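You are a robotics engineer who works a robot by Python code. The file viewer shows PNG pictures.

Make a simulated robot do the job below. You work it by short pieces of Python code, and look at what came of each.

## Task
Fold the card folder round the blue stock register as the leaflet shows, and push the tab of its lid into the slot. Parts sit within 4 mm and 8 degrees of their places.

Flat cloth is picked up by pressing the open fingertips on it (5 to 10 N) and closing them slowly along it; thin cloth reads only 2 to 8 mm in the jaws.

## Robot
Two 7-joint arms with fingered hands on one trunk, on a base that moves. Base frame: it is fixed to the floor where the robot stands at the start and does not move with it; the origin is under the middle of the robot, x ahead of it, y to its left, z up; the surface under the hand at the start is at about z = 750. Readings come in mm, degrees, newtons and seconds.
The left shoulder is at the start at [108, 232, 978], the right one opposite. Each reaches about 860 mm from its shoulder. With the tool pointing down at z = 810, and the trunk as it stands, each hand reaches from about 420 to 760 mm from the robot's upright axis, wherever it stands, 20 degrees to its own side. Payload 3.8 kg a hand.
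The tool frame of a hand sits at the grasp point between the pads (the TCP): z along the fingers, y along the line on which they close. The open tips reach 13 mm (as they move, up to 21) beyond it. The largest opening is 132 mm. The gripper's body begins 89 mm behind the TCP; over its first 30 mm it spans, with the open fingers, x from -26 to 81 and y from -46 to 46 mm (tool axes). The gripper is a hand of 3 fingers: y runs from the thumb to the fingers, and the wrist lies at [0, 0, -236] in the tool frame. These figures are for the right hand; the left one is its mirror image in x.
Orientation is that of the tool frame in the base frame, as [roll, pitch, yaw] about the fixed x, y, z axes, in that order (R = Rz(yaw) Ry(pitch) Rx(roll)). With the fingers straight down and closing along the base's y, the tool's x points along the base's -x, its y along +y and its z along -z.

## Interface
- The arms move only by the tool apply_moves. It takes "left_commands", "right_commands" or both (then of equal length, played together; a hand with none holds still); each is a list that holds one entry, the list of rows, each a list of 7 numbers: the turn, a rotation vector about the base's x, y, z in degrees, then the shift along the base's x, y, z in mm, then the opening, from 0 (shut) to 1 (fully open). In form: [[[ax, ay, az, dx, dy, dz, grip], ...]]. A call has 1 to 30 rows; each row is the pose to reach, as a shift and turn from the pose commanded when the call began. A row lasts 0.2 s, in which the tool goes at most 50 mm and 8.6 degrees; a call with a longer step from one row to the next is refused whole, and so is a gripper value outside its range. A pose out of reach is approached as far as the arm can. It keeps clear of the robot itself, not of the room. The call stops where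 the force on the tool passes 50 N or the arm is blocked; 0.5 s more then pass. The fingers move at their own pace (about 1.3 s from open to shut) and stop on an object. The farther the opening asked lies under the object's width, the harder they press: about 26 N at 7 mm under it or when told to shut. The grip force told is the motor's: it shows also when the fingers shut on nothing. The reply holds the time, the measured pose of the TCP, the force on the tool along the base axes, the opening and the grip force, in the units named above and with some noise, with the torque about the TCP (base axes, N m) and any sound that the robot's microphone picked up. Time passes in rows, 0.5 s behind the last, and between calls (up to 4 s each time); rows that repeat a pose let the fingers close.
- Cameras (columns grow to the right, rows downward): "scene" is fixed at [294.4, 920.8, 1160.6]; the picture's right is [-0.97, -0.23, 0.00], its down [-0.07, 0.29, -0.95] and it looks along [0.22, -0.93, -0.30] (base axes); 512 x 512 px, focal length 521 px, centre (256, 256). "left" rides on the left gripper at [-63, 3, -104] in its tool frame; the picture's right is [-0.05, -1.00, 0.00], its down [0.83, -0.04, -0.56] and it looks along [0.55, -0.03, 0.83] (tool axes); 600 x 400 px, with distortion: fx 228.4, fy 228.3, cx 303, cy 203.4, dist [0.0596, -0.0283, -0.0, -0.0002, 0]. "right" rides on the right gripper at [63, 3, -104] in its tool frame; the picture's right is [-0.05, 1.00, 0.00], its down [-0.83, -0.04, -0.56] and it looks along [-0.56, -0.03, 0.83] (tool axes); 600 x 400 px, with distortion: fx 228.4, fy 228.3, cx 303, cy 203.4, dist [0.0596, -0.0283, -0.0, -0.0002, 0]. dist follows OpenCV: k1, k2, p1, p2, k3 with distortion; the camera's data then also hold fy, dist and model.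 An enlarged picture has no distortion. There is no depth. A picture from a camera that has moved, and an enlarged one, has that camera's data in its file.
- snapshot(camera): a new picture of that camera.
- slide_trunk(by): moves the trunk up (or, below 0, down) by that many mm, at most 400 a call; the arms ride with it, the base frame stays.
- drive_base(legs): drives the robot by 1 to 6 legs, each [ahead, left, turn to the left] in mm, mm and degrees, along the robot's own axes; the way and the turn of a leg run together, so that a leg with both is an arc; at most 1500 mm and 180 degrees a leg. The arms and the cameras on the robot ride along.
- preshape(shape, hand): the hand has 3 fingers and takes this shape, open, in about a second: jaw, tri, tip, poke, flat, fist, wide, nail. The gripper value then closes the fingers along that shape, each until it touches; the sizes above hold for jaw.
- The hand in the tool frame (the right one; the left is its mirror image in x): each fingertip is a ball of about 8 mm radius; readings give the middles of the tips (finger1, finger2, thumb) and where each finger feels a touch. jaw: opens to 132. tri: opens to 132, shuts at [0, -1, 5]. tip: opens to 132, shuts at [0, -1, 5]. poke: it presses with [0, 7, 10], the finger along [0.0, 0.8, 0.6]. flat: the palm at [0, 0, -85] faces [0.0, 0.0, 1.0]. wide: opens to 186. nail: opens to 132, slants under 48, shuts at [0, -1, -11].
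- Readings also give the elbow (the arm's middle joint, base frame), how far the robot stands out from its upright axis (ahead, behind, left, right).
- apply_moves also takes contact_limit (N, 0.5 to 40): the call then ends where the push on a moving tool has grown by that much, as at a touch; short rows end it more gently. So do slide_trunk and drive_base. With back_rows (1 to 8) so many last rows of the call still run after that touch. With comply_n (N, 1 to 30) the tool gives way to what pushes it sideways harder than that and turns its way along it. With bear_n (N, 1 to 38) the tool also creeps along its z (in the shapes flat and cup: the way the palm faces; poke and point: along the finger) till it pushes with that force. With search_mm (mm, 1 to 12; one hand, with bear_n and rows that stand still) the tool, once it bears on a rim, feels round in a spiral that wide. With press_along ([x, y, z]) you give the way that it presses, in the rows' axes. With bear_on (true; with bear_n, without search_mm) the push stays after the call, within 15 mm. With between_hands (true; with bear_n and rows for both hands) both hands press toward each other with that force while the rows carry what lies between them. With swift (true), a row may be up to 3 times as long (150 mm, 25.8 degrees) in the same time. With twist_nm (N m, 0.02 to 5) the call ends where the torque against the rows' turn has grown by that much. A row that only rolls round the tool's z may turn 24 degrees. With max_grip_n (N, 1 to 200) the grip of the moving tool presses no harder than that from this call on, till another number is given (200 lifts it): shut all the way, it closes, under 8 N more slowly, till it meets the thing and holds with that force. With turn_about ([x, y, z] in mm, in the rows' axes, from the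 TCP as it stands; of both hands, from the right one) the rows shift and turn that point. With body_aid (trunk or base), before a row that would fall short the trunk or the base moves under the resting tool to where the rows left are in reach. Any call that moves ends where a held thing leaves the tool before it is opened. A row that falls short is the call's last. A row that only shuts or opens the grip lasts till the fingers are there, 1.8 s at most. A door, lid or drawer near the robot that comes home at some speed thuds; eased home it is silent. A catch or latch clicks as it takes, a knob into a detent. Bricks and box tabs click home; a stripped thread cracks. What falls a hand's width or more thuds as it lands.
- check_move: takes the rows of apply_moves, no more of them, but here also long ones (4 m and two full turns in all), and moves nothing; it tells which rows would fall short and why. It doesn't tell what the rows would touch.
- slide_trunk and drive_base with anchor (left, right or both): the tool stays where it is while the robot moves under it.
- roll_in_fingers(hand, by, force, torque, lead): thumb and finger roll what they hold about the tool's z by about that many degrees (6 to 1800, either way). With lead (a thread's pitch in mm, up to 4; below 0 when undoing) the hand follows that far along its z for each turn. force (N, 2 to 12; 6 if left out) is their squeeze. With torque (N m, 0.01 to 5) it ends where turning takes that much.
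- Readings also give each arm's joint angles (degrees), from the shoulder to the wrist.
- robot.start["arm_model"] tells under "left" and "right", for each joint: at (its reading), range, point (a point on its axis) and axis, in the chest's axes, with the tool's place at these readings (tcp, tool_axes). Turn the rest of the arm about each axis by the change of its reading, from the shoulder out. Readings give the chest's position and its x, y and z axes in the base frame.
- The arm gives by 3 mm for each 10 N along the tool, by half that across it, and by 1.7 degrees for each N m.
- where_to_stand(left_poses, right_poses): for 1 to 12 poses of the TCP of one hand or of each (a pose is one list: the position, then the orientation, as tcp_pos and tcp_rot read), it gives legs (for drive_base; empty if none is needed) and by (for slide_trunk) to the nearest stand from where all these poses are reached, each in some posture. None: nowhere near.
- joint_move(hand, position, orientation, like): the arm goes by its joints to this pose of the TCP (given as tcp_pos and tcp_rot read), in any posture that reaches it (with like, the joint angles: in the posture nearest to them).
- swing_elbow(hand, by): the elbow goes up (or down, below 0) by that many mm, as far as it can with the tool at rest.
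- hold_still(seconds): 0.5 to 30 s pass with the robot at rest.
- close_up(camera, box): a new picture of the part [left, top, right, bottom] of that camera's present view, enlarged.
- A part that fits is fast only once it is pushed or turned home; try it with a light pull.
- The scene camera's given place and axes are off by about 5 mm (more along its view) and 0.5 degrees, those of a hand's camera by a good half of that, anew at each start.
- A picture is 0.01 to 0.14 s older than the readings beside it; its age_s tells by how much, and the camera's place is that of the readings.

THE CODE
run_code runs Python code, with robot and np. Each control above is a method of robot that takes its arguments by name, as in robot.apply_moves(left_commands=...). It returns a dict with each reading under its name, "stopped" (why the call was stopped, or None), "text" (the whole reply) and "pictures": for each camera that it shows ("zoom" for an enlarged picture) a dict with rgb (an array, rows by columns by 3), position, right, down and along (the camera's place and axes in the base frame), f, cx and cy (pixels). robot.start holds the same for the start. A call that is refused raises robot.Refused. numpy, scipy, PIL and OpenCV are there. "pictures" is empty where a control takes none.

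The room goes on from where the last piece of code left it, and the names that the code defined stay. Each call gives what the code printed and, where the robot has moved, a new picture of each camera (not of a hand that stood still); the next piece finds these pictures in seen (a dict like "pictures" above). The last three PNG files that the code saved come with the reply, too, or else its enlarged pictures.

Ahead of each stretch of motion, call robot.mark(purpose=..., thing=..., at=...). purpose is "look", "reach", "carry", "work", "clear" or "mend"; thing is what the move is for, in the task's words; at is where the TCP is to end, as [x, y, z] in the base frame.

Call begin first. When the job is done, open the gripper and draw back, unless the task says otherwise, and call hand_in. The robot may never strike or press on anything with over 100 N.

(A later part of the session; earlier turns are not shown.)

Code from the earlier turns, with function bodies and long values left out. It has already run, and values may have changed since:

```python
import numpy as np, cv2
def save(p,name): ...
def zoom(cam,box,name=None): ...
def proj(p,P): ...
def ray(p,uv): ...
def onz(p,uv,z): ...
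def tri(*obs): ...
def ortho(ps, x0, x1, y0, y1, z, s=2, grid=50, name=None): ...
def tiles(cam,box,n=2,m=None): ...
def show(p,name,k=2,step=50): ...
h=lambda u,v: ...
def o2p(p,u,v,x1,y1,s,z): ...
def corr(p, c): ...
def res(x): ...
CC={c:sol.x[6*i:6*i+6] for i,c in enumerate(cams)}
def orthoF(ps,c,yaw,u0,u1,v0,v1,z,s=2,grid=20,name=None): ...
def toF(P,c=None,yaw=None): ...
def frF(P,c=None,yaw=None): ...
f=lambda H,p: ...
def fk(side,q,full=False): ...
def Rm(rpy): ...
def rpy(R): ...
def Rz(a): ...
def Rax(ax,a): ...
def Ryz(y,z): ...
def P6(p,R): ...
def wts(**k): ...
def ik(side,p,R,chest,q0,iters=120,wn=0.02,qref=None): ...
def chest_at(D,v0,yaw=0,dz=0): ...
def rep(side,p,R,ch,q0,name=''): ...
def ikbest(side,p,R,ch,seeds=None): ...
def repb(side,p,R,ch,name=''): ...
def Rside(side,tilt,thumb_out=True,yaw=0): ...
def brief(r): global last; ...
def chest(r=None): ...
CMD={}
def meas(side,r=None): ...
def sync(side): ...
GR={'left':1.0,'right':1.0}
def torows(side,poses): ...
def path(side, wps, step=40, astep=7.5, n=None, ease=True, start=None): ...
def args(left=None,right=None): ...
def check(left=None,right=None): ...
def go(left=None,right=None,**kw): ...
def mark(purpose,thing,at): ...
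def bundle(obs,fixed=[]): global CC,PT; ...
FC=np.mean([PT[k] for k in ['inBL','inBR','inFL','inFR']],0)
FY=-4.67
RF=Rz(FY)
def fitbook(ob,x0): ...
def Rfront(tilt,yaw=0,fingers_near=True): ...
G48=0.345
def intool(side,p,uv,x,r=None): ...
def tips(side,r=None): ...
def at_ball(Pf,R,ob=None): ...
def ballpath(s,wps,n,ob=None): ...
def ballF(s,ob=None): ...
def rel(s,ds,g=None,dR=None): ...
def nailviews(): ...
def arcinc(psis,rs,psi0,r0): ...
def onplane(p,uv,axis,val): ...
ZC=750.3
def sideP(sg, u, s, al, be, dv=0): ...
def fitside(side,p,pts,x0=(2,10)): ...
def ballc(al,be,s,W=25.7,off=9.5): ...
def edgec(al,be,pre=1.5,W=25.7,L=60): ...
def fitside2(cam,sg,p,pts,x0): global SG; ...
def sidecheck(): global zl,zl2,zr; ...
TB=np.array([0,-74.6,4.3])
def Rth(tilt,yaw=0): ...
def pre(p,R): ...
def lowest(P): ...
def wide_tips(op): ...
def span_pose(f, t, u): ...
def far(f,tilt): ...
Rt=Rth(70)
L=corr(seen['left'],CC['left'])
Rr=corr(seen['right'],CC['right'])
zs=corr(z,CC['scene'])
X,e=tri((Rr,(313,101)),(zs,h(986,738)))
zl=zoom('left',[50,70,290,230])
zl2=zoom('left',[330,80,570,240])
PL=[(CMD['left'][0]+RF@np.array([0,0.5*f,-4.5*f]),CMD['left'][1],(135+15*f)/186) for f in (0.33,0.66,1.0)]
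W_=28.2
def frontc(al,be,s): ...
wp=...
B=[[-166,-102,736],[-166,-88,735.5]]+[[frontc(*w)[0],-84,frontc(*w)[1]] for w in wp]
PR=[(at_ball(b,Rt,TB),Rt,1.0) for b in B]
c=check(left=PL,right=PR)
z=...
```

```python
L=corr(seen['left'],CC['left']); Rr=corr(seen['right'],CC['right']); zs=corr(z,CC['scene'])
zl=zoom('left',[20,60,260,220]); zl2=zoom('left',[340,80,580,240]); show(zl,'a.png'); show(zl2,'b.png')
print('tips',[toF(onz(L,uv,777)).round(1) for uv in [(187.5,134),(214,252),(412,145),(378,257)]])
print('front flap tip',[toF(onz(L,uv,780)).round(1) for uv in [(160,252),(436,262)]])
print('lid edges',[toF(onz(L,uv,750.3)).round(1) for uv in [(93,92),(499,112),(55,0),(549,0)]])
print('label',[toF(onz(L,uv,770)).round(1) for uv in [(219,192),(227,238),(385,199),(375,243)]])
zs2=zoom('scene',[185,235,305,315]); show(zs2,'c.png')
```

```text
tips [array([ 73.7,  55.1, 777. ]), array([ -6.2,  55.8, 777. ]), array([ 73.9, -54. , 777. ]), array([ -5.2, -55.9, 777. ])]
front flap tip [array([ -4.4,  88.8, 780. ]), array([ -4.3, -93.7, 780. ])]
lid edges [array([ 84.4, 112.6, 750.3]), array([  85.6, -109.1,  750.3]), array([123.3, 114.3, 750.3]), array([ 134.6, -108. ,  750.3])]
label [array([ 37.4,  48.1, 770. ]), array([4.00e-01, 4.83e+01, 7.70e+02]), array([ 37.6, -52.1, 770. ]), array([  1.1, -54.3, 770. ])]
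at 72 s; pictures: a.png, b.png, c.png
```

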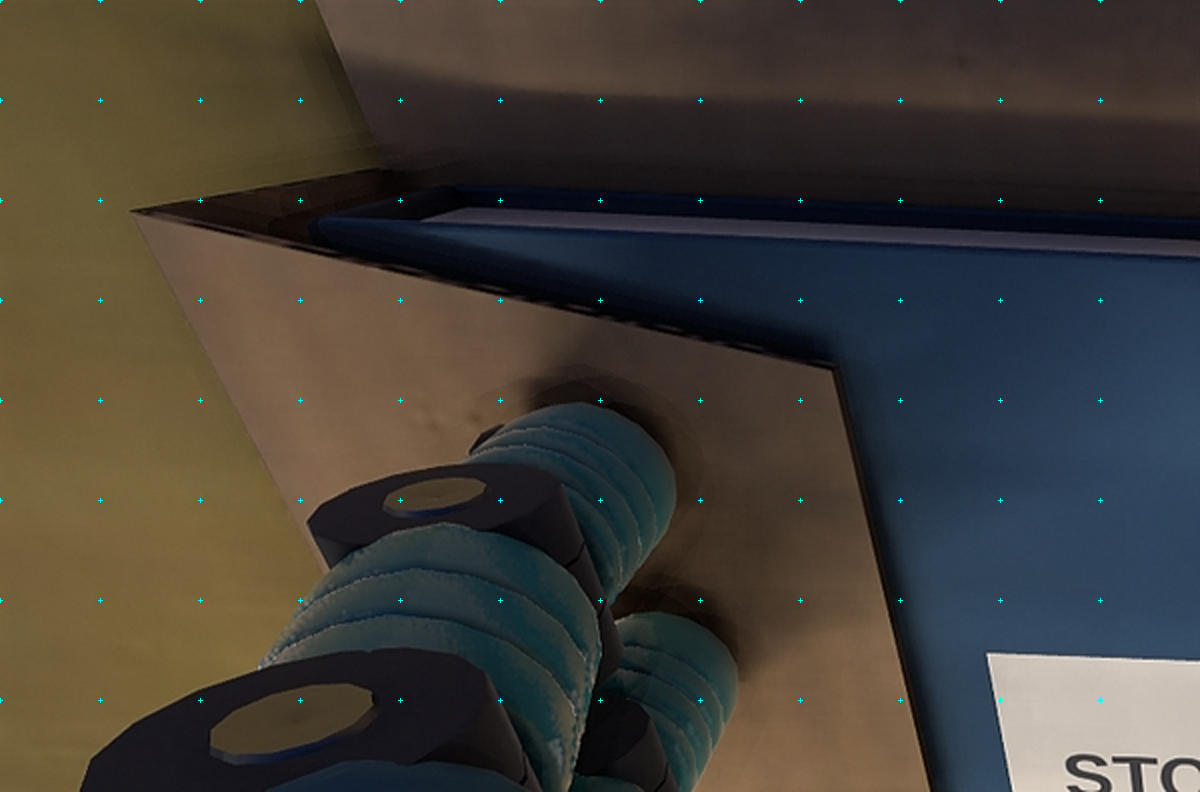

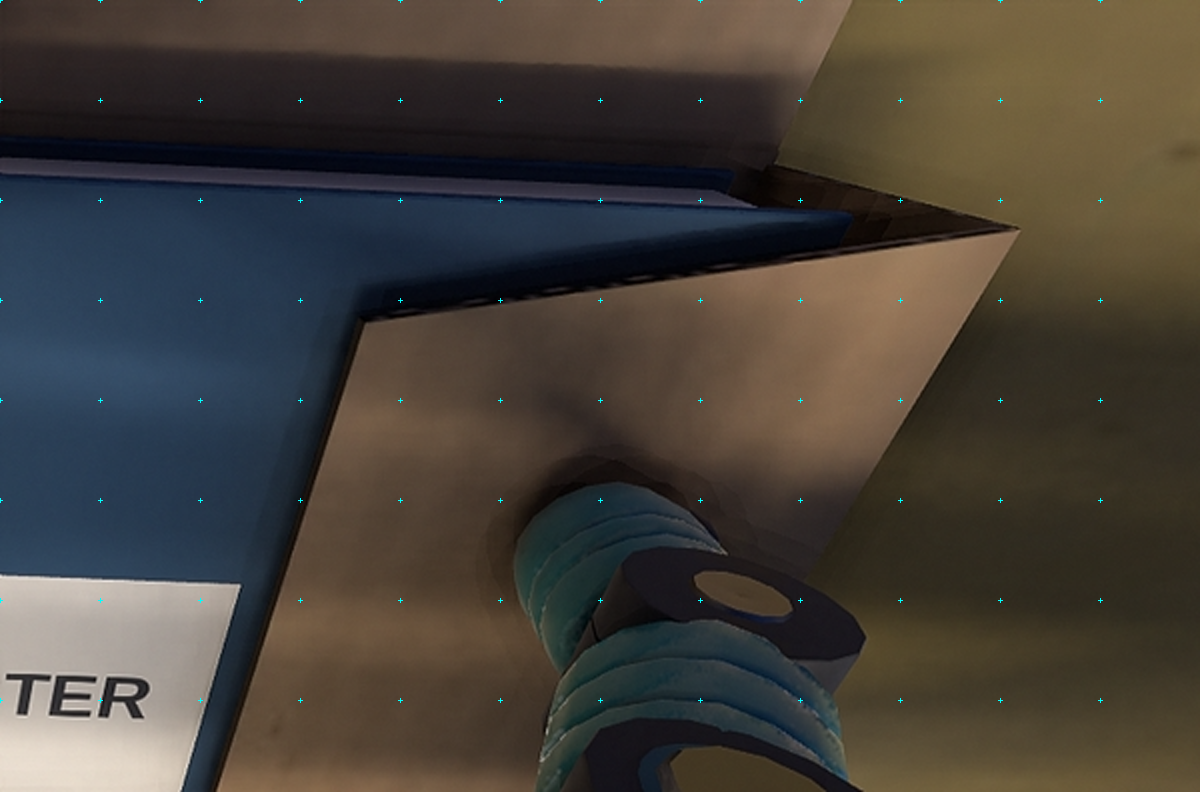

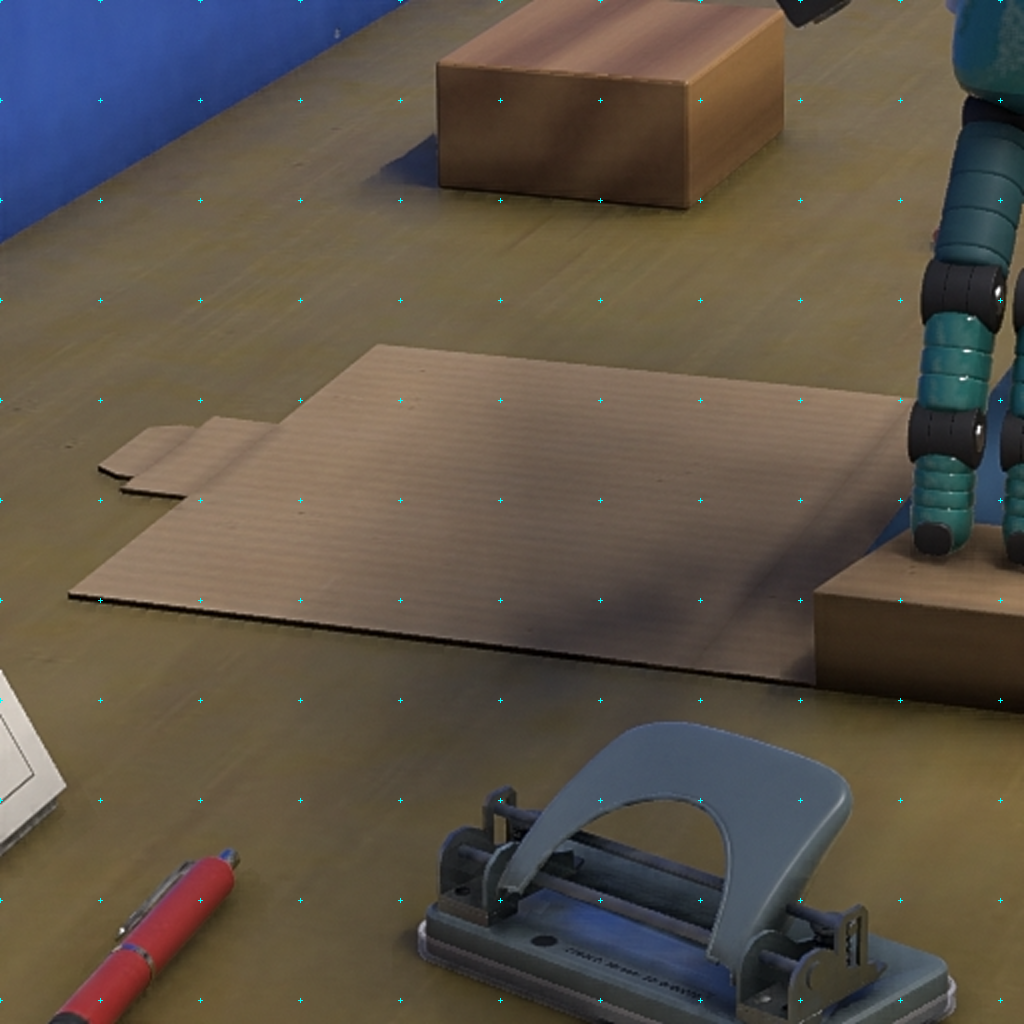

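```python
PL=[(CMD['left'][0]+RF@np.array([0,0.3,2.2])*f,CMD['left'][1],142.5/186) for f in (0.6,1.0,1.0)]
mark('work','side walls of the card folder',PL[-1][0])
r=go(left=PL); print(tips('left'),tips('right'))
zl=zoom('left',[20,60,580,300]); show(zl,'a.png')
```

```text
t 72.8 stopped: None
  l F [ 53.2  -0.9 787.5] rot [-179.7, -0.2, 175.1] f [-0.5, 0.8, 1.7] tq [-0.05, 0.01, 0.01] op 124.0 g 2.3 q [119, 52, -69, 88, -87, 96, -18] tips [[-12.0, 70.5, 4.1], [12.3, 70.6, 5.5], [0.3, -70.1, 6.1]]
  r F [-35.7 -64.5 862.3] rot [109.8, 0.0, 175.2] f [-0.9, 1.1, 4.2] tq [0.0, 0.08, 0.0] op 132.2 g 0.0 q [98, 66, -59, 103, -37, 46, 114] tips [[12.1, 74.0, 6.1], [-11.4, 73.6, 6.6], [-0.5, -75.2, 4.1]]
  > left_touch: [[-12.3, 70.4, 12.8], [10.4, 70.8, 12.2], [0.4, -70.1, 12.9]]
  > right_touch: [-, -, [4.9, -84.7, 11.4]]
  > left joints allow a turn about the tool's z of: [150.0, -190.0]
[[ 65.5  69.5 783. ]
 [ 41.2  69.7 781.7]
 [ 52.6 -71.  781.8]] [[-47.8 -33.6 929.9]
 [-24.3 -33.3 929.3]
 [-35.3 -86.1 790.2]]
at 73 s; pictures: scene, left, a.png
```

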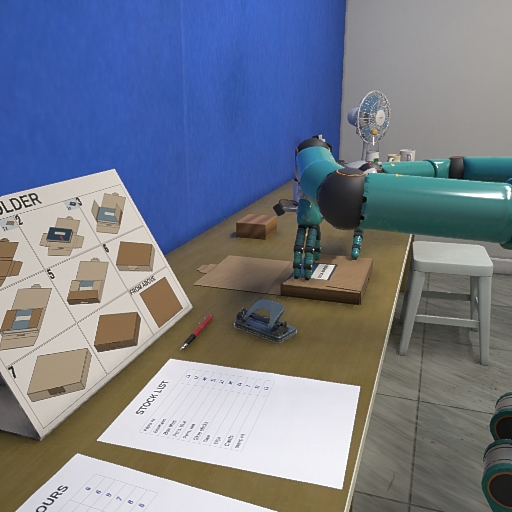

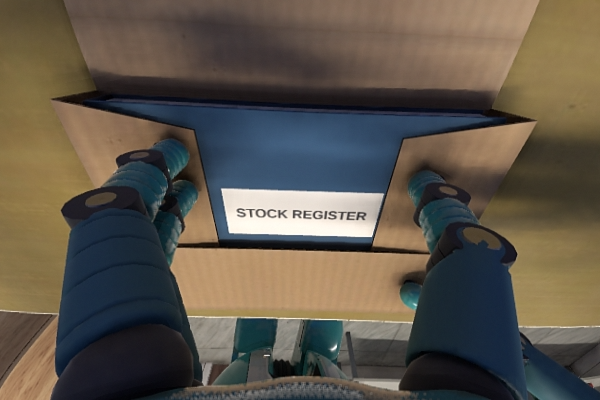

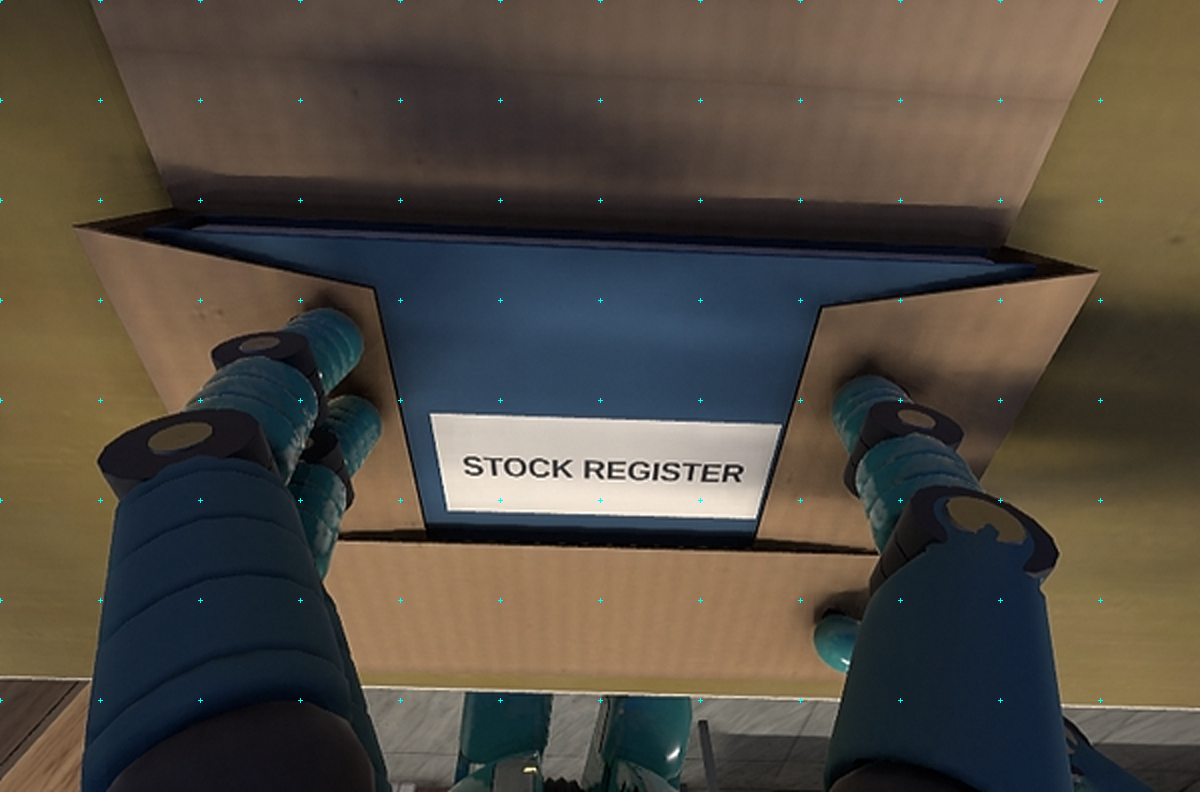

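```python
q=corr(zl,CC['left'])
for zt in (773,776): print('tips',zt,[toF(onz(q,h(*uv),zt)).round(1) for uv in [(374,288),(821,307)]])
print('wall tops',[toF(onz(q,h(*uv),777.5)).round(1) for uv in [(74,226),(1099,272)]])
print('wall feet',[toF(onz(q,h(*uv),750.5)).round(1) for uv in [(175,208),(1002,247)]])
print('book',[toF(onz(q,h(*uv),770)).round(1) for uv in [(143,234),(1036,272)]],[toF(onz(q,h(*uv),751)).round(1) for uv in [(202,216),(985,249)]])
print('lid edges',[toF(onz(q,h(*uv),750.5)).round(1) for uv in [(90,0),(1117,0)]])
q2=corr(zs2,CC['scene']); print('lid (scene)',[toF(onz(q2,h(*uv),752.2)).round(1) for uv in [(68,594),(378,345),(815,682)]])
```

```text
tips 773 [array([ 73.7,  55.3, 773. ]), array([ 74.5, -52.1, 773. ])]
tips 776 [array([ 74.6,  54. , 776. ]), array([ 75.4, -50.7, 776. ])]
wall tops [array([ 85.2, 114.2, 777.5]), array([  87. , -110.5,  777.5])]
wall feet [array([ 84.8, 112.2, 750.5]), array([  86.3, -106.8,  750.5])]
book [array([ 82.5, 106.7, 770. ]), array([  84.6, -102.7,  770. ])] [array([ 83.3, 105.7, 751. ]), array([  85.7, -102. ,  751. ])]
lid edges [array([125.2, 112.8, 750.5]), array([ 136.7, -106.5,  750.5])]
lid (scene) [array([283. , 114.3, 752.2]), array([ 284.2, -105.9,  752.2]), array([ 85.5, 112.3, 752.2])]
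at 73 s; pictures: none, as the robot has not moved
```

```python
FC0,FY0=FC.copy(),FY
FC=frF([3.3,2.3,0]); FY=FY+0.33; RF=Rz(FY)
p0,R0=CMD['left']
PL=[(p0+[0,0,5],R0,GR['left']),(p0+[0,0,15],R0,GR['left'])]
PL+=path('left',[(frF([110,45,825]),R0,GR['left'])],start=PL[-1],step=30,ease=False)
PR=rel('right',[[0,0,0],[0,0,0],[0,9,0],[0,19,0],[0,27,0]])
mark('reach','lid of the card folder',PL[-1][0])
r=go(left=PL,right=PR); print(tips('left'),tips('right'))
r=robot.preshape(shape='nail',hand='left'); GR['left']=1.0; brief(r)
Rl=Rside('left',4,False)
PL=path('left',[(at_ball([185,118,790],Rl),Rl,G48),(at_ball([197,120,768],Rl),Rl,G48)],n=7)
PL=[(p,R,g) for (p,R,_),g in zip(PL,[0.85,0.7,0.55,0.42,G48,G48,G48])]
c=check(left=PL)
if 'every row' in c['text']:
    mark('reach','lid of the card folder',PL[-1][0])
    r=go(left=PL); print(tips('left'),tips('right'))
    z=zoom('scene',[200,195,380,335]); show(z,'c.png',step=1000)
```

```text
t 73.8 stopped: stopped in row 3 (left hand): the held thing left the tool; the commanded pose is now the measured one
  l F [ 49.   -4.7 796.9] rot [179.8, -0.2, 175.2] f [0.1, -0.1, -0.2] tq [0.0, 0.0, -0.01] op 139.8 g 0.0 q [120, 52, -68, 88, -87, 97, -18] tips [[-12.4, 78.8, 2.5], [11.7, 78.8, 1.8], [-0.2, -79.3, 1.0]]
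  r F [-38.7 -66.  863. ] rot [109.9, 0.1, 175.4] f [0.4, 0.3, 3.4] tq [-0.01, -0.01, 0.02] op 131.6 g 0.0 q [98, 66, -59, 103, -37, 46, 114] tips [[12.1, 74.0, 6.1], [-11.4, 73.6, 6.6], [0.0, -76.1, 3.7]]
  > right_touch: [-, -, [1.2, -83.8, 9.4]]
  > left joints allow a turn about the tool's z of: [150.0, -190.0]
  > right joints allow a turn about the tool's z of: [120.0, -310.0]
  > stopped in row 3 (left hand): the held thing left the tool; the commanded pose is now the measured one
[[ 62.   74.  794.6]
 [ 37.9  74.2 795.4]
 [ 48.5 -84.  795.6]] [[-50.7 -35.  930.5]
 [-27.2 -34.8 930. ]
 [-38.6 -88.4 790.2]]
t 74.7 stopped: None
  l F [ 49.1  -4.4 796.8] rot [179.8, -0.2, 175.2] f [0.3, 0.2, -0.4] tq [-0.01, 0.01, 0.03] op 131.0 g 0.1 q [120, 52, -68, 88, -87, 97, -18] tips [[-12.5, 73.8, 4.6], [11.9, 74.0, 4.5], [-0.2, -75.2, 4.3]]
  r F [-38.6 -66.4 862.7] rot [110.0, 0.1, 175.4] f [-0.2, 0.0, 3.0] tq [-0.05, 0.01, -0.01] op 131.8 g 0.1 q [98, 66, -59, 103, -37, 46, 114] tips [[12.1, 74.0, 6.1], [-11.4, 73.6, 6.6], [0.1, -75.0, 4.6]]
  > right_touch: [-, -, [0.1, -84.0, 11.0]]
CHECK every row is in reach
left fingertips at the last pose, as now bent (base frame): [[618.0, -22.0, 749.0], [594.0, -20.0, 749.0], [594.0, -169.0, 760.0]]
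t 76.7 stopped: None
  l F [195.8  88.8 757.2] rot [-175.9, 0.0, 175.5] f [-0.4, 0.6, 1.1] tq [-0.01, 0.02, -0.03] op 49.6 g 13.4 q [117, 49, -68, 48, -90, 91, -55] tips [[-11.6, 30.7, -11.0], [12.3, 30.6, -10.7], [-0.4, -36.3, -5.3]]
  r F [-39.5 -65.9 862.6] rot [110.0, 0.0, 175.2] f [0.6, -0.1, 1.7] tq [-0.08, -0.03, -0.04] op 131.7 g 0.1 q [98, 66, -59, 103, -37, 46, 114] tips [[12.1, 74.0, 6.1], [-11.4, 73.6, 6.6], [0.1, -75.0, 4.6]]
  > right_touch: [-, -, [-0.1, -82.9, 10.9]]
  > left joints allow a turn about the tool's z of: [110.0, -220.0]
[[207.5 120.2 766. ]
 [183.6 120.1 765.7]
 [196.1  53.  765.1]] [[-51.3 -34.8 930.1]
 [-27.8 -34.7 929.5]
 [-39.7 -87.3 790.5]]
at 77 s; pictures: scene, left, c.png
```

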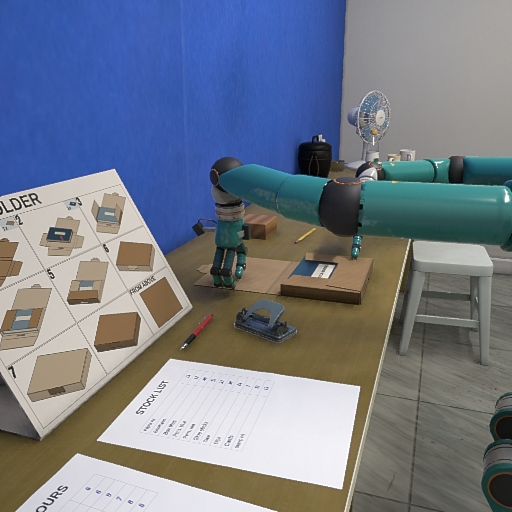

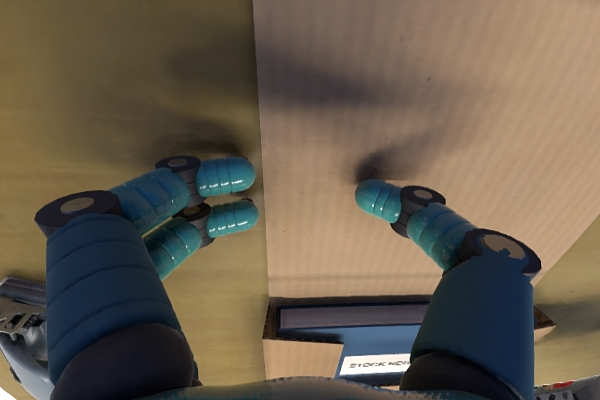

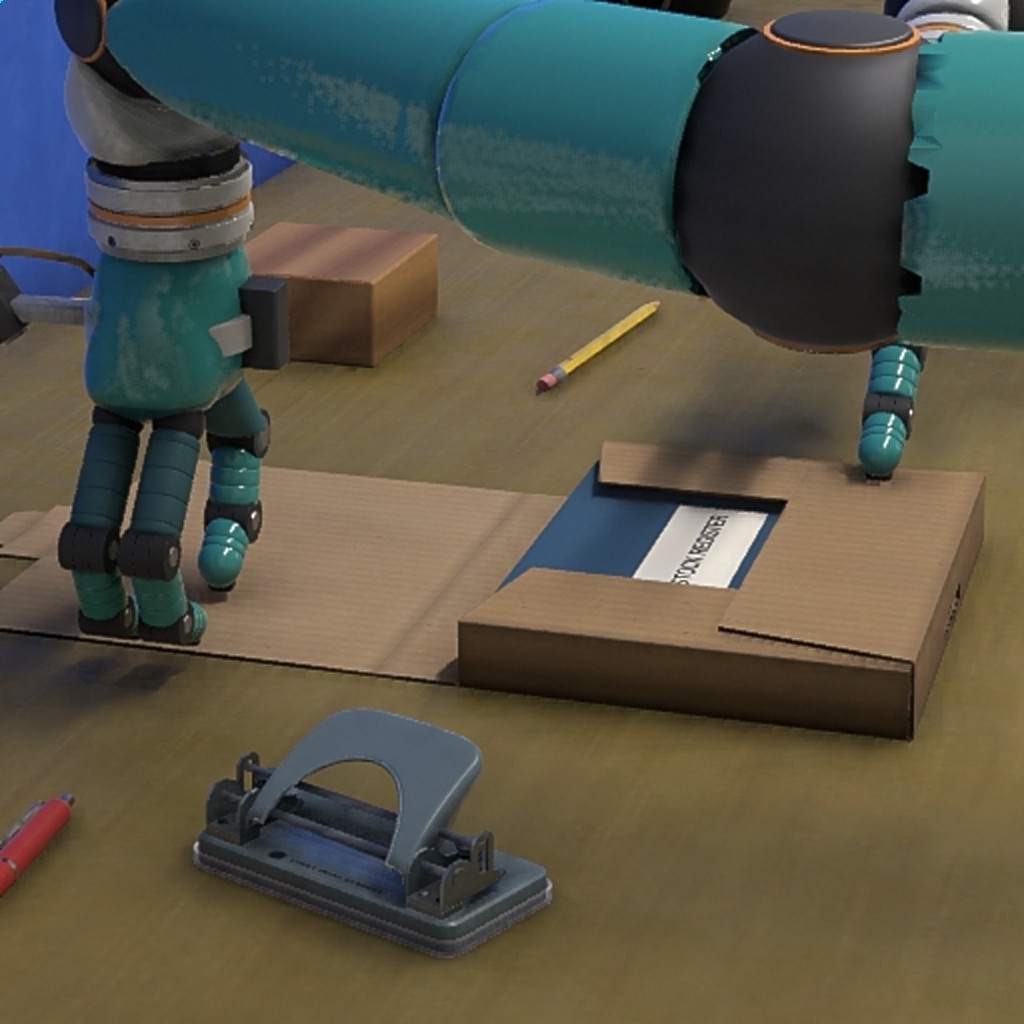

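```python
L=corr(seen['left'],CC['left']); print('lid edge',[toF(onz(L,uv,750.5)).round(1) for uv in [(253,3),(260,130),(269,296)]])
PR=rel('right',[[0,7,-0.5],[0,18,-0.7],[0,27,-0.7]])
PL=ballpath('left',[([197,120,760.5],Rl,G48)],3)
mark('reach','lid of the card folder',PL[-1][0])
r=go(left=PL,right=PR); print(tips('left'),tips('right'))
mark('work','front flap of the card folder',CMD['right'][0])
r=go(right=rel('right',[[0,0,0]]*5),bear_n=20,press_along=[0,0,-1],bear_on=True); print(tips('left'),tips('right'))
mark('reach','lid of the card folder',CMD['left'][0])
r=go(left=rel('left',[[0,0,0]]*5),bear_n=3,press_along=[0,0,-1]); print(tips('left'),tips('right'))
z=zoom('scene',[200,195,380,335]); show(z,'c.png',step=1000)
```

```text
lid edge [array([267.3, 110.4, 750.5]), array([222.6, 110.7, 750.5]), array([ 93.4, 110.6, 750.5])]
t 77.8 stopped: None
  l F [195.8  88.3 751.1] rot [-175.9, 0.1, 175.5] f [-0.5, 0.7, 0.6] tq [0.03, 0.02, 0.01] op 43.1 g 0.0 q [116, 48, -69, 48, -90, 91, -55] tips [[-12.1, 31.3, -9.4], [12.3, 30.6, -10.7], [-0.1, -33.1, -11.9]]
  r F [-39.1 -41.5 862.1] rot [110.4, 0.2, 175.3] f [0.4, -0.9, 2.7] tq [-0.14, 0.01, -0.01] op 131.6 g 0.1 q [101, 63, -61, 103, -40, 43, 118] tips [[12.1, 74.0, 6.1], [-11.4, 73.6, 6.6], [-0.6, -74.6, 3.8]]
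  > right_touch: [-, -, [1.4, -81.3, 11.5]]
  > left joints allow a turn about the tool's z of: [110.0, -220.0]
  > right joints allow a turn about the tool's z of: [130.0, -310.0]
[[208.  120.2 758.3]
 [183.6 119.6 759.6]
 [195.8  56.1 765.3]] [[-51.2 -10.  929.3]
 [-27.7  -9.8 928.8]
 [-38.4 -64.  790.9]]
t 79.3 stopped: None
  l F [195.7  89.3 752. ] rot [-175.9, 0.1, 175.5] f [-0.4, 0.1, 0.4] tq [0.01, -0.01, -0.02] op 43.1 g 0.0 q [116, 48, -69, 48, -90, 91, -55] tips [[-12.1, 31.3, -9.4], [12.3, 30.6, -10.7], [-0.1, -33.1, -11.9]]
  r F [-38.8 -42.8 856. ] rot [110.7, 0.2, 175.2] f [-1.4, -5.7, 18.9] tq [-0.65, 0.22, 0.01] op 131.1 g 0.0 q [100, 63, -62, 103, -40, 43, 117] tips [[12.1, 74.0, 6.1], [-11.4, 73.6, 6.6], [-0.1, -68.8, 6.3]]
  > left_mean force: [0.01, -0.23, 0.01]
  > right_mean force: [-0.83, -5.33, 13.67]
  > right_still pressing with: 20
  > right_touch: [-, -, [5.3, -76.0, 13.8]]
  > right joints allow a turn about the tool's z of: [130.0, -310.0]
[[207.8 121.2 759.2]
 [183.4 120.6 760.5]
 [195.7  57.1 766.2]] [[-50.9 -10.9 923. ]
 [-27.4 -10.7 922.6]
 [-38.6 -61.2 789.4]]
t 80.8 stopped: None
  l F [195.2  88.9 748.4] rot [-176.0, 0.2, 175.5] f [-0.3, 0.8, 3.1] tq [0.09, 0.0, 0.03] op 43.1 g 0.0 q [116, 48, -69, 48, -90, 90, -55] tips [[-12.2, 30.3, -11.1], [12.1, 29.9, -11.9], [-0.1, -33.1, -11.9]]
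  r F [-38.7 -40.8 859.6] rot [110.2, 0.4, 175.2] f [0.6, -1.3, 22.1] tq [-0.41, 0.11, 0.0] op 131.5 g 0.2 q [100, 63, -61, 103, -40, 43, 117] tips [[12.1, 74.0, 6.1], [-11.4, 73.6, 6.6], [-0.4, -71.0, 4.4]]
  > left_mean force: [-0.57, 0.47, 1.99]
  > left_touch: [[-10.5, 26.2, -3.2], [12.7, 26.0, -3.2], -]
  > right_mean force: [-0.4, -2.88, 21.44]
  > right_still pressing with: 20
  > right_touch: [-, -, [4.5, -80.0, 12.7]]
  > left joints allow a turn about the tool's z of: [110.0, -220.0]
[[207.5 119.8 757.4]
 [183.2 119.6 758.1]
 [195.2  56.7 762.6]] [[-51.   -9.4 926.9]
 [-27.5  -9.3 926.5]
 [-37.9 -61.2 791.5]]
at 81 s; pictures: scene, right, left, c.png
```

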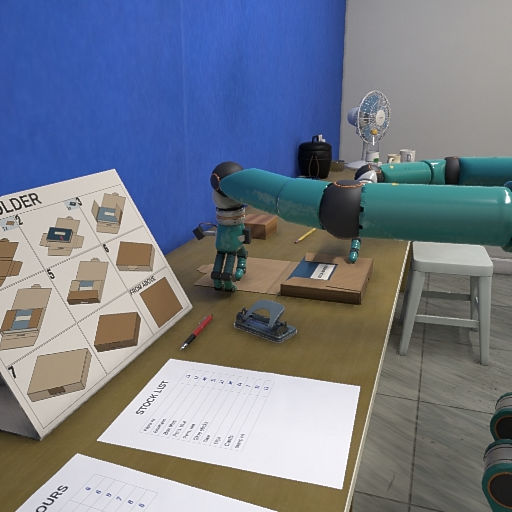

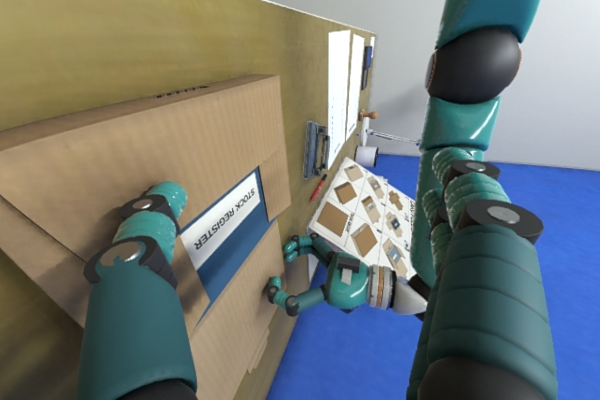

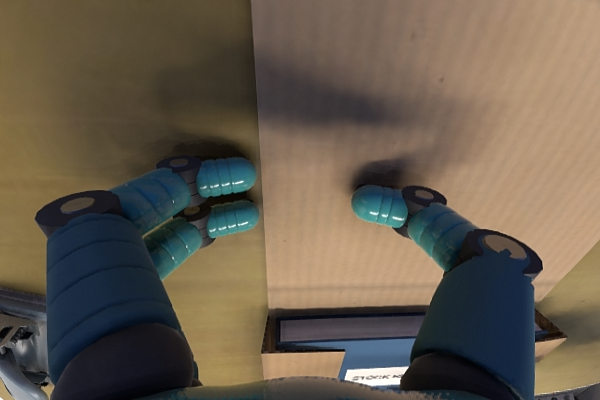

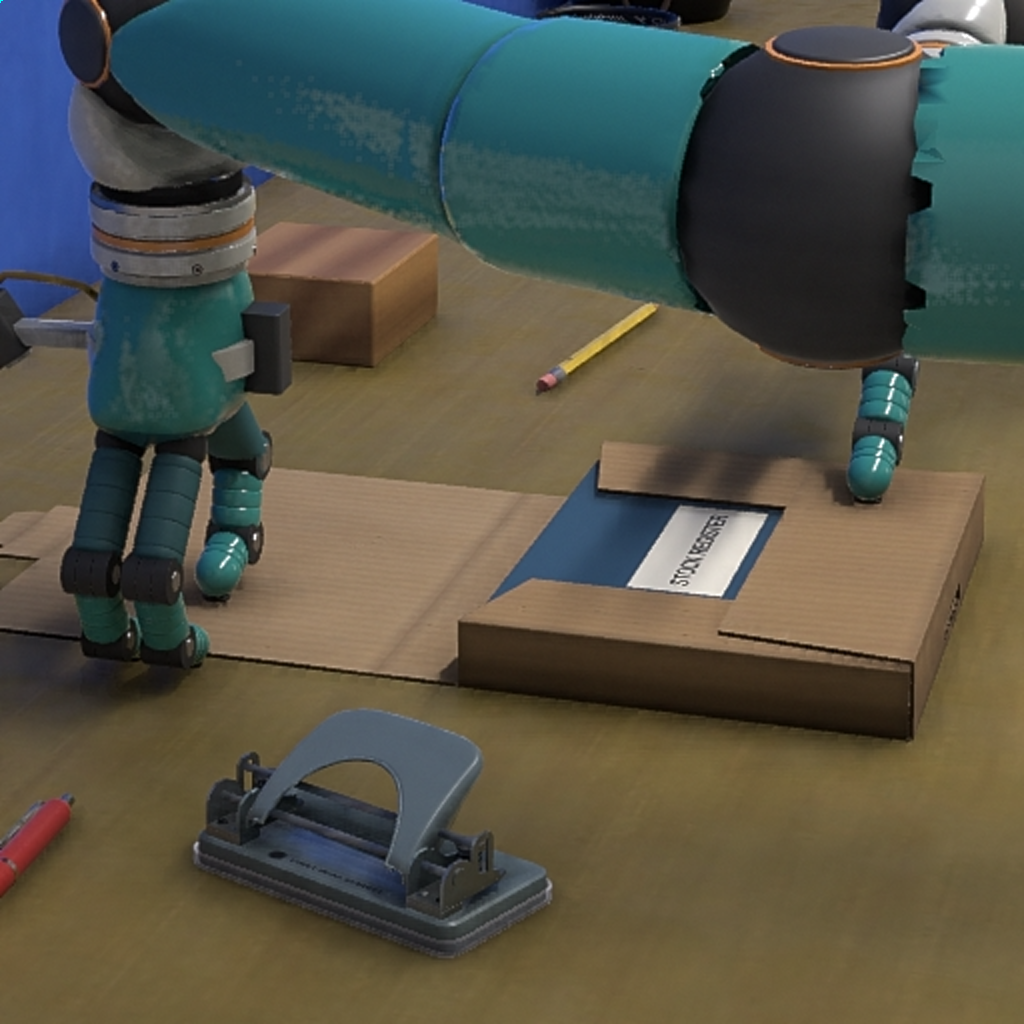

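```python
mark('work','lid of the card folder',CMD['left'][0]+RF@[0,-7,0])
r=go(left=rel('left',[[0,-2,0],[0,-4,0],[0,-5.7,0],[0,-7.2,0],[0,-7.2,0],[0,-7.2,0]]),bear_n=3,press_along=[0,0,-1]); print(tips('left'),tips('right'))
a=zoom('left',[195,135,305,245]); show(a,'a.png',step=1000)
L=corr(robot.snapshot(camera='left')['pictures']['left'],CC['left'])
```

```text
t 82.5 stopped: None
  l F [195.4  84.4 749.7] rot [-176.2, 0.2, 175.5] f [0.2, 2.7, 2.8] tq [0.09, 0.01, -0.01] op 44.6 g 0.0 q [116, 48, -69, 47, -90, 90, -54] tips [[-12.3, 32.1, -10.8], [11.8, 32.1, -10.5], [-0.1, -33.1, -11.9]]
  r F [-39.3 -39.7 860.2] rot [109.9, 0.4, 175.2] f [0.1, 0.5, 22.9] tq [-0.3, 0.15, -0.01] op 132.0 g 0.1 q [100, 63, -61, 103, -40, 43, 117] tips [[12.1, 74.0, 6.1], [-11.4, 73.6, 6.6], [0.3, -74.2, 5.0]]
  > left_mean force: [0.32, 2.06, 2.89]
  > left_touch: [[-11.4, 28.3, -3.6], [12.1, 27.7, -3.4], -]
  > right_mean force: [0.23, 0.71, 21.31]
  > right_still pressing with: 20
  > right_touch: [-, -, [4.9, -83.0, 11.2]]
  > left joints allow a turn about the tool's z of: [110.0, -220.0]
[[207.8 117.1 758.4]
 [183.7 117.1 758. ]
 [195.4  52.1 763.8]] [[-51.7  -8.6 927.6]
 [-28.2  -8.5 927.2]
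 [-39.3 -60.2 788.7]]
at 83 s; pictures: scene, left, a.png
```

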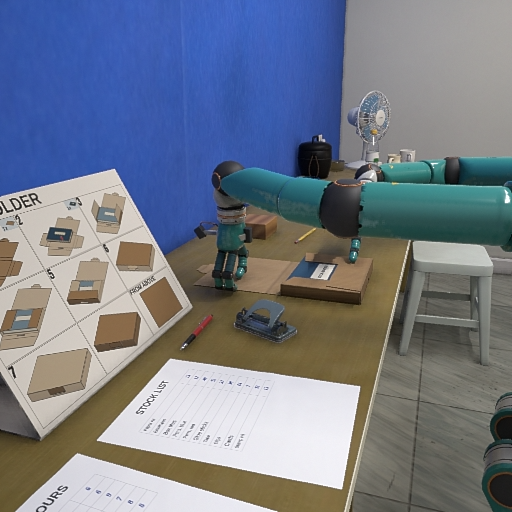

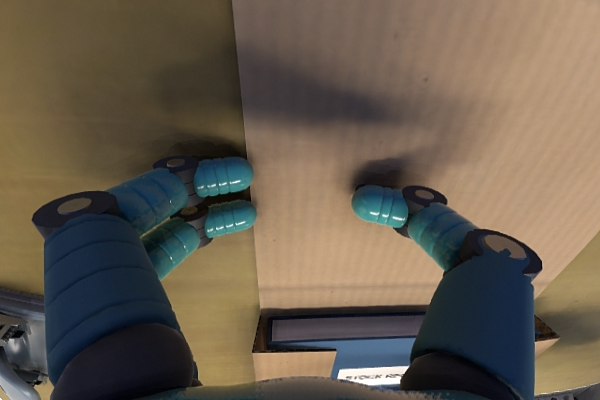

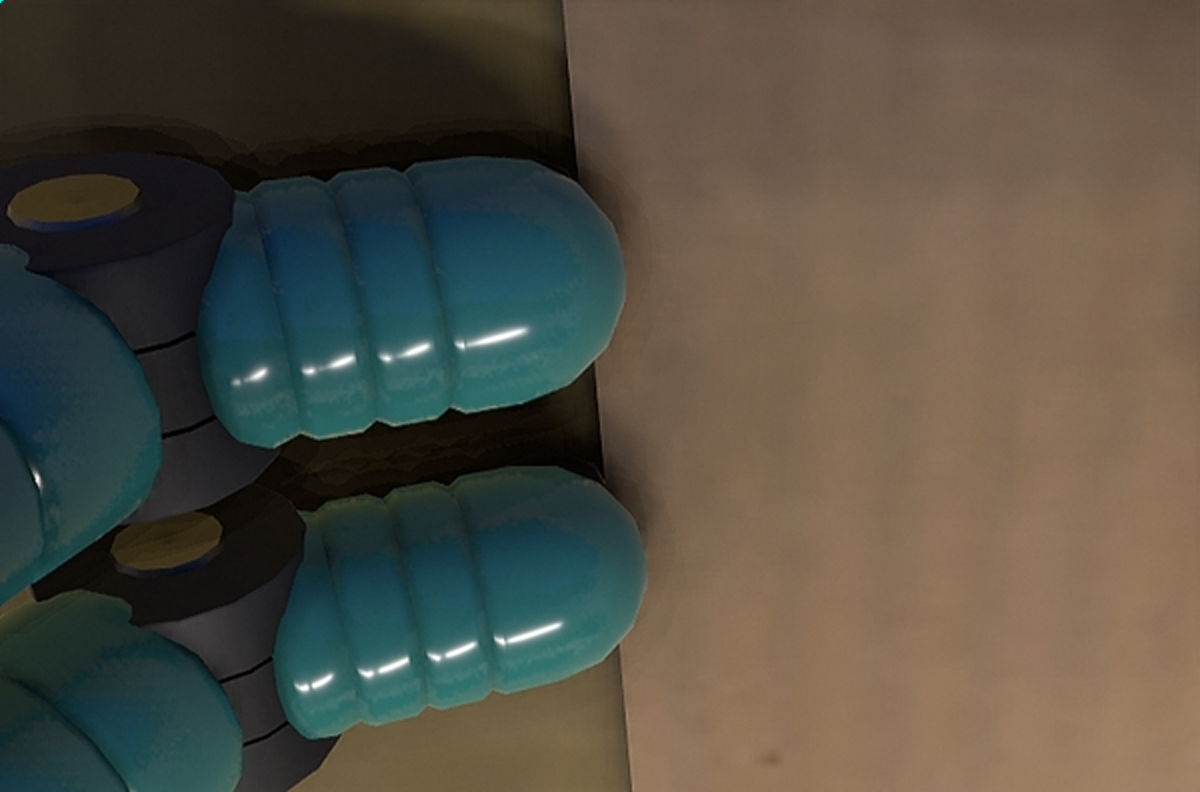

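```python
NT=np.array([12,27.7,-3.4]); WB=30.7; UB=82.5
p0,R0=CMD['left']; n0=toF(p0+R0@NT); print(n0); S_=n0[0]-UB-WB
def lidpt(th,s,fa=0.59):
    a=np.radians(th*fa); t=np.radians(th); return np.array([UB+WB*np.cos(a)+s*np.cos(t),WB*np.sin(a)+s*np.sin(t)])
def Rlid(t,pitch,psi): return Rax(RF[:,1],-pitch)@Rz(-psi)@Rside('left',t,False)
def lidrow(th,t,pitch,psi,v,g=G48):
    c=lidpt(th,S_); R=Rlid(t,pitch,psi); return (frF([c[0],v,n0[2]+c[1]])-R@NT,R,g)
seqB=[(0.2,4,0.2,0),(0.8,4,0.8,0),(2,4,2,0),(4.5,7,4.5,-1),(8,14,8,-2),(12,21,12,-3)]
seqC=[(16,28,16,-4.5),(20,35,19,-6),(25,42,20,-6),(31,47,20,-6),(38,48,19,-6),(46,48,18,-5),(54,48,18,1),(62,48,20,8),(70,48,24,15),(77,48,28,22),(83,48,32,28),(88,48,36,34)]
PB=[lidrow(*a,n0[1]-0.8) for a in seqB]; PC=[lidrow(*a,n0[1]-0.8) for a in seqC]
c=check(left=PB+PC)
if 'every row' in c['text']:
    mark('work','lid of the card folder',PB[-1][0])
    r=go(left=PB,bear_n=5,press_along=[float(a) for a in -RF[:,1]]); print(tips('left'),tips('right'))
    z=zoom('scene',[185,195,380,335]); show(z,'c.png',step=1000)
```

```text
[183.51472016 112.26840314 751.21484065]
CHECK every row is in reach
left fingertips at the last pose, as now bent (base frame): [[528.0, -75.0, 859.0], [513.0, -60.0, 848.0], [471.0, -99.0, 879.0]]
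t 84.2 stopped: None
  l F [193.6  79.8 777.6] rot [-158.2, 11.9, 178.6] f [1.4, 4.5, -0.5] tq [0.06, -0.04, -0.1] op 44.6 g 0.0 q [107, 64, -60, 73, -87, 73, -46] tips [[-12.1, 29.6, -11.6], [11.8, 32.8, -10.2], [-0.1, -33.1, -11.9]]
  r F [-38.9 -39.2 860.3] rot [110.0, 0.4, 175.2] f [0.0, 0.7, 21.2] tq [-0.32, 0.14, 0.02] op 130.9 g 0.1 q [100, 63, -61, 103, -40, 43, 117] tips [[12.1, 74.0, 6.1], [-11.4, 73.6, 6.6], [0.4, -75.1, 4.9]]
  > left_touch: [-, [15.9, 29.7, -0.8], -]
  > right_still pressing with: 20
  > right_touch: [-, -, [5.7, -83.2, 11.3]]
  > left joints allow a turn about the tool's z of: [120.0, -220.0]
[[203.8 112.2 779.9]
 [180.9 113.5 772.5]
 [190.2  53.3 800.5]] [[-51.2  -8.1 927.7]
 [-27.7  -7.9 927.3]
 [-38.9 -60.3 788.1]]
at 84 s; pictures: scene, left, c.png
```

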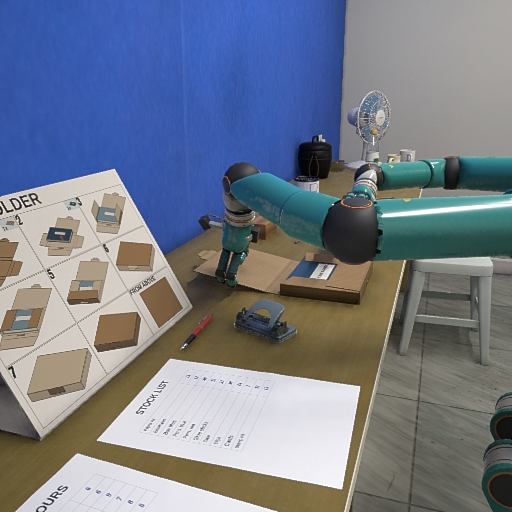

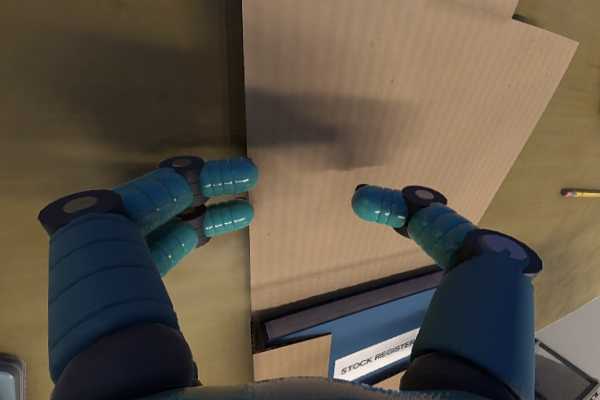

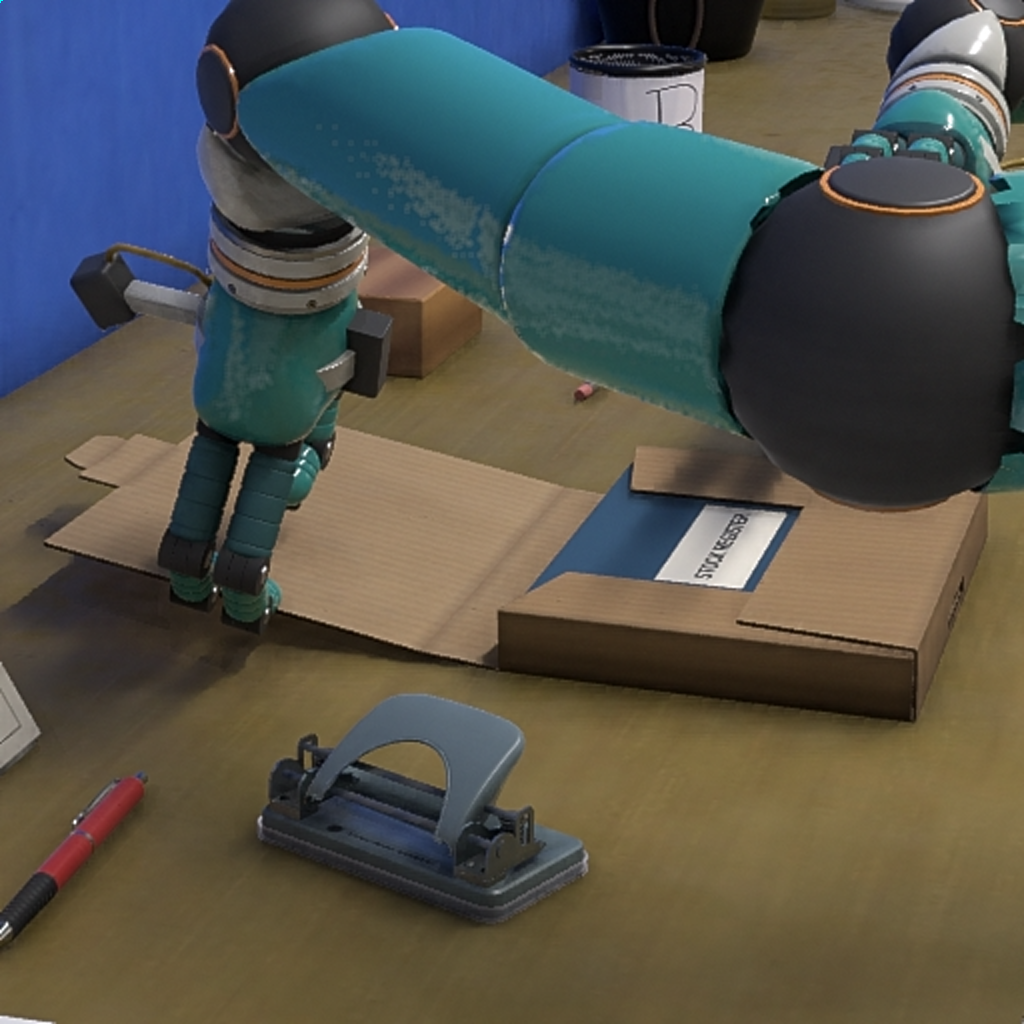

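```python
P_,R_=meas('left'); NT2=np.array([15.9,29.0,-1.0]); print('nail',toF(P_+R_@NT2).round(1))
L=corr(seen['left'],CC['left']); zs=corr(z,CC['scene'])
print('box',[toF(onz(zs,h(*uv),750.7)).round(1) for uv in [(498,669),(914,720)]])
NT=NT2; n1=toF(P_+R_@NT); S_=66.0; c12=lidpt(12,S_); print(n1,c12)
def lidrow(th,t,pitch,psi,v,g=G48):
    c=lidpt(th,S_)-c12; R=Rlid(t,pitch,psi); return (frF([n1[0]+c[0],v,n1[2]+c[1]])-R@NT,R,g)
sync('left')
PC=[lidrow(*a,n1[1]+0.25*i) for i,a in enumerate(seqC)]
c=check(left=PC)
```

```text
nail [178.7 106.4 764.7]
box [array([ 85.2, 106.1, 750.7]), array([-77.8, 107.3, 750.7])]
[178.67021587 106.38430974 764.69166902] [177.52365484  17.50610255]
CHECK every row is in reach
left fingertips at the last pose, as now bent (base frame): [[529.0, -79.0, 858.0], [516.0, -63.0, 844.0], [473.0, -102.0, 876.0]]
at 84 s; pictures: scene
```

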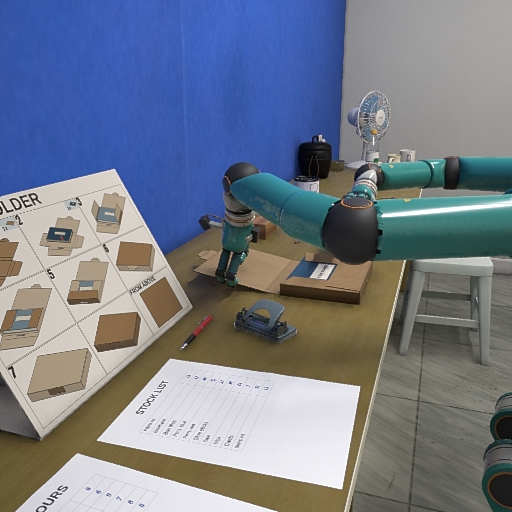

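```python
mark('work','lid of the card folder',PC[-1][0])
r=go(left=PC,bear_n=4,press_along=[float(a) for a in -RF[:,1]]); print(tips('left'),tips('right'))
z=zoom('scene',[185,165,380,335]); show(z,'c.png',step=1000)
```

```text
t 87.1 stopped: None
  l F [ 93.8  63.  854.4] rot [-154.4, 28.9, 135.8] f [0.0, -1.0, -0.2] tq [0.02, 0.0, -0.01] op 43.7 g 0.1 q [97, 75, -43, 92, -71, 74, -87] tips [[-12.1, 29.6, -11.6], [11.5, 29.7, -11.9], [-0.1, -33.1, -11.9]]
  r F [-39.1 -40.1 860. ] rot [110.2, 0.5, 175.1] f [0.9, -0.7, 21.2] tq [-0.4, 0.07, 0.03] op 132.2 g 0.1 q [100, 63, -61, 103, -40, 43, 117] tips [[12.1, 74.0, 6.1], [-11.4, 73.6, 6.6], [-0.1, -74.4, 4.4]]
  > right_still pressing with: 20
  > right_touch: [-, -, [5.1, -82.8, 10.4]]
  > left joints allow a turn about the tool's z of: [80.0, -270.0]
[[123.1  79.8 858.2]
 [107.3  93.3 847. ]
 [ 68.7  51.7 876.4]] [[-51.5  -8.7 927.2]
 [-28.   -8.6 926.9]
 [-38.6 -61.7 788.7]]
at 87 s; pictures: scene, left, c.png
```

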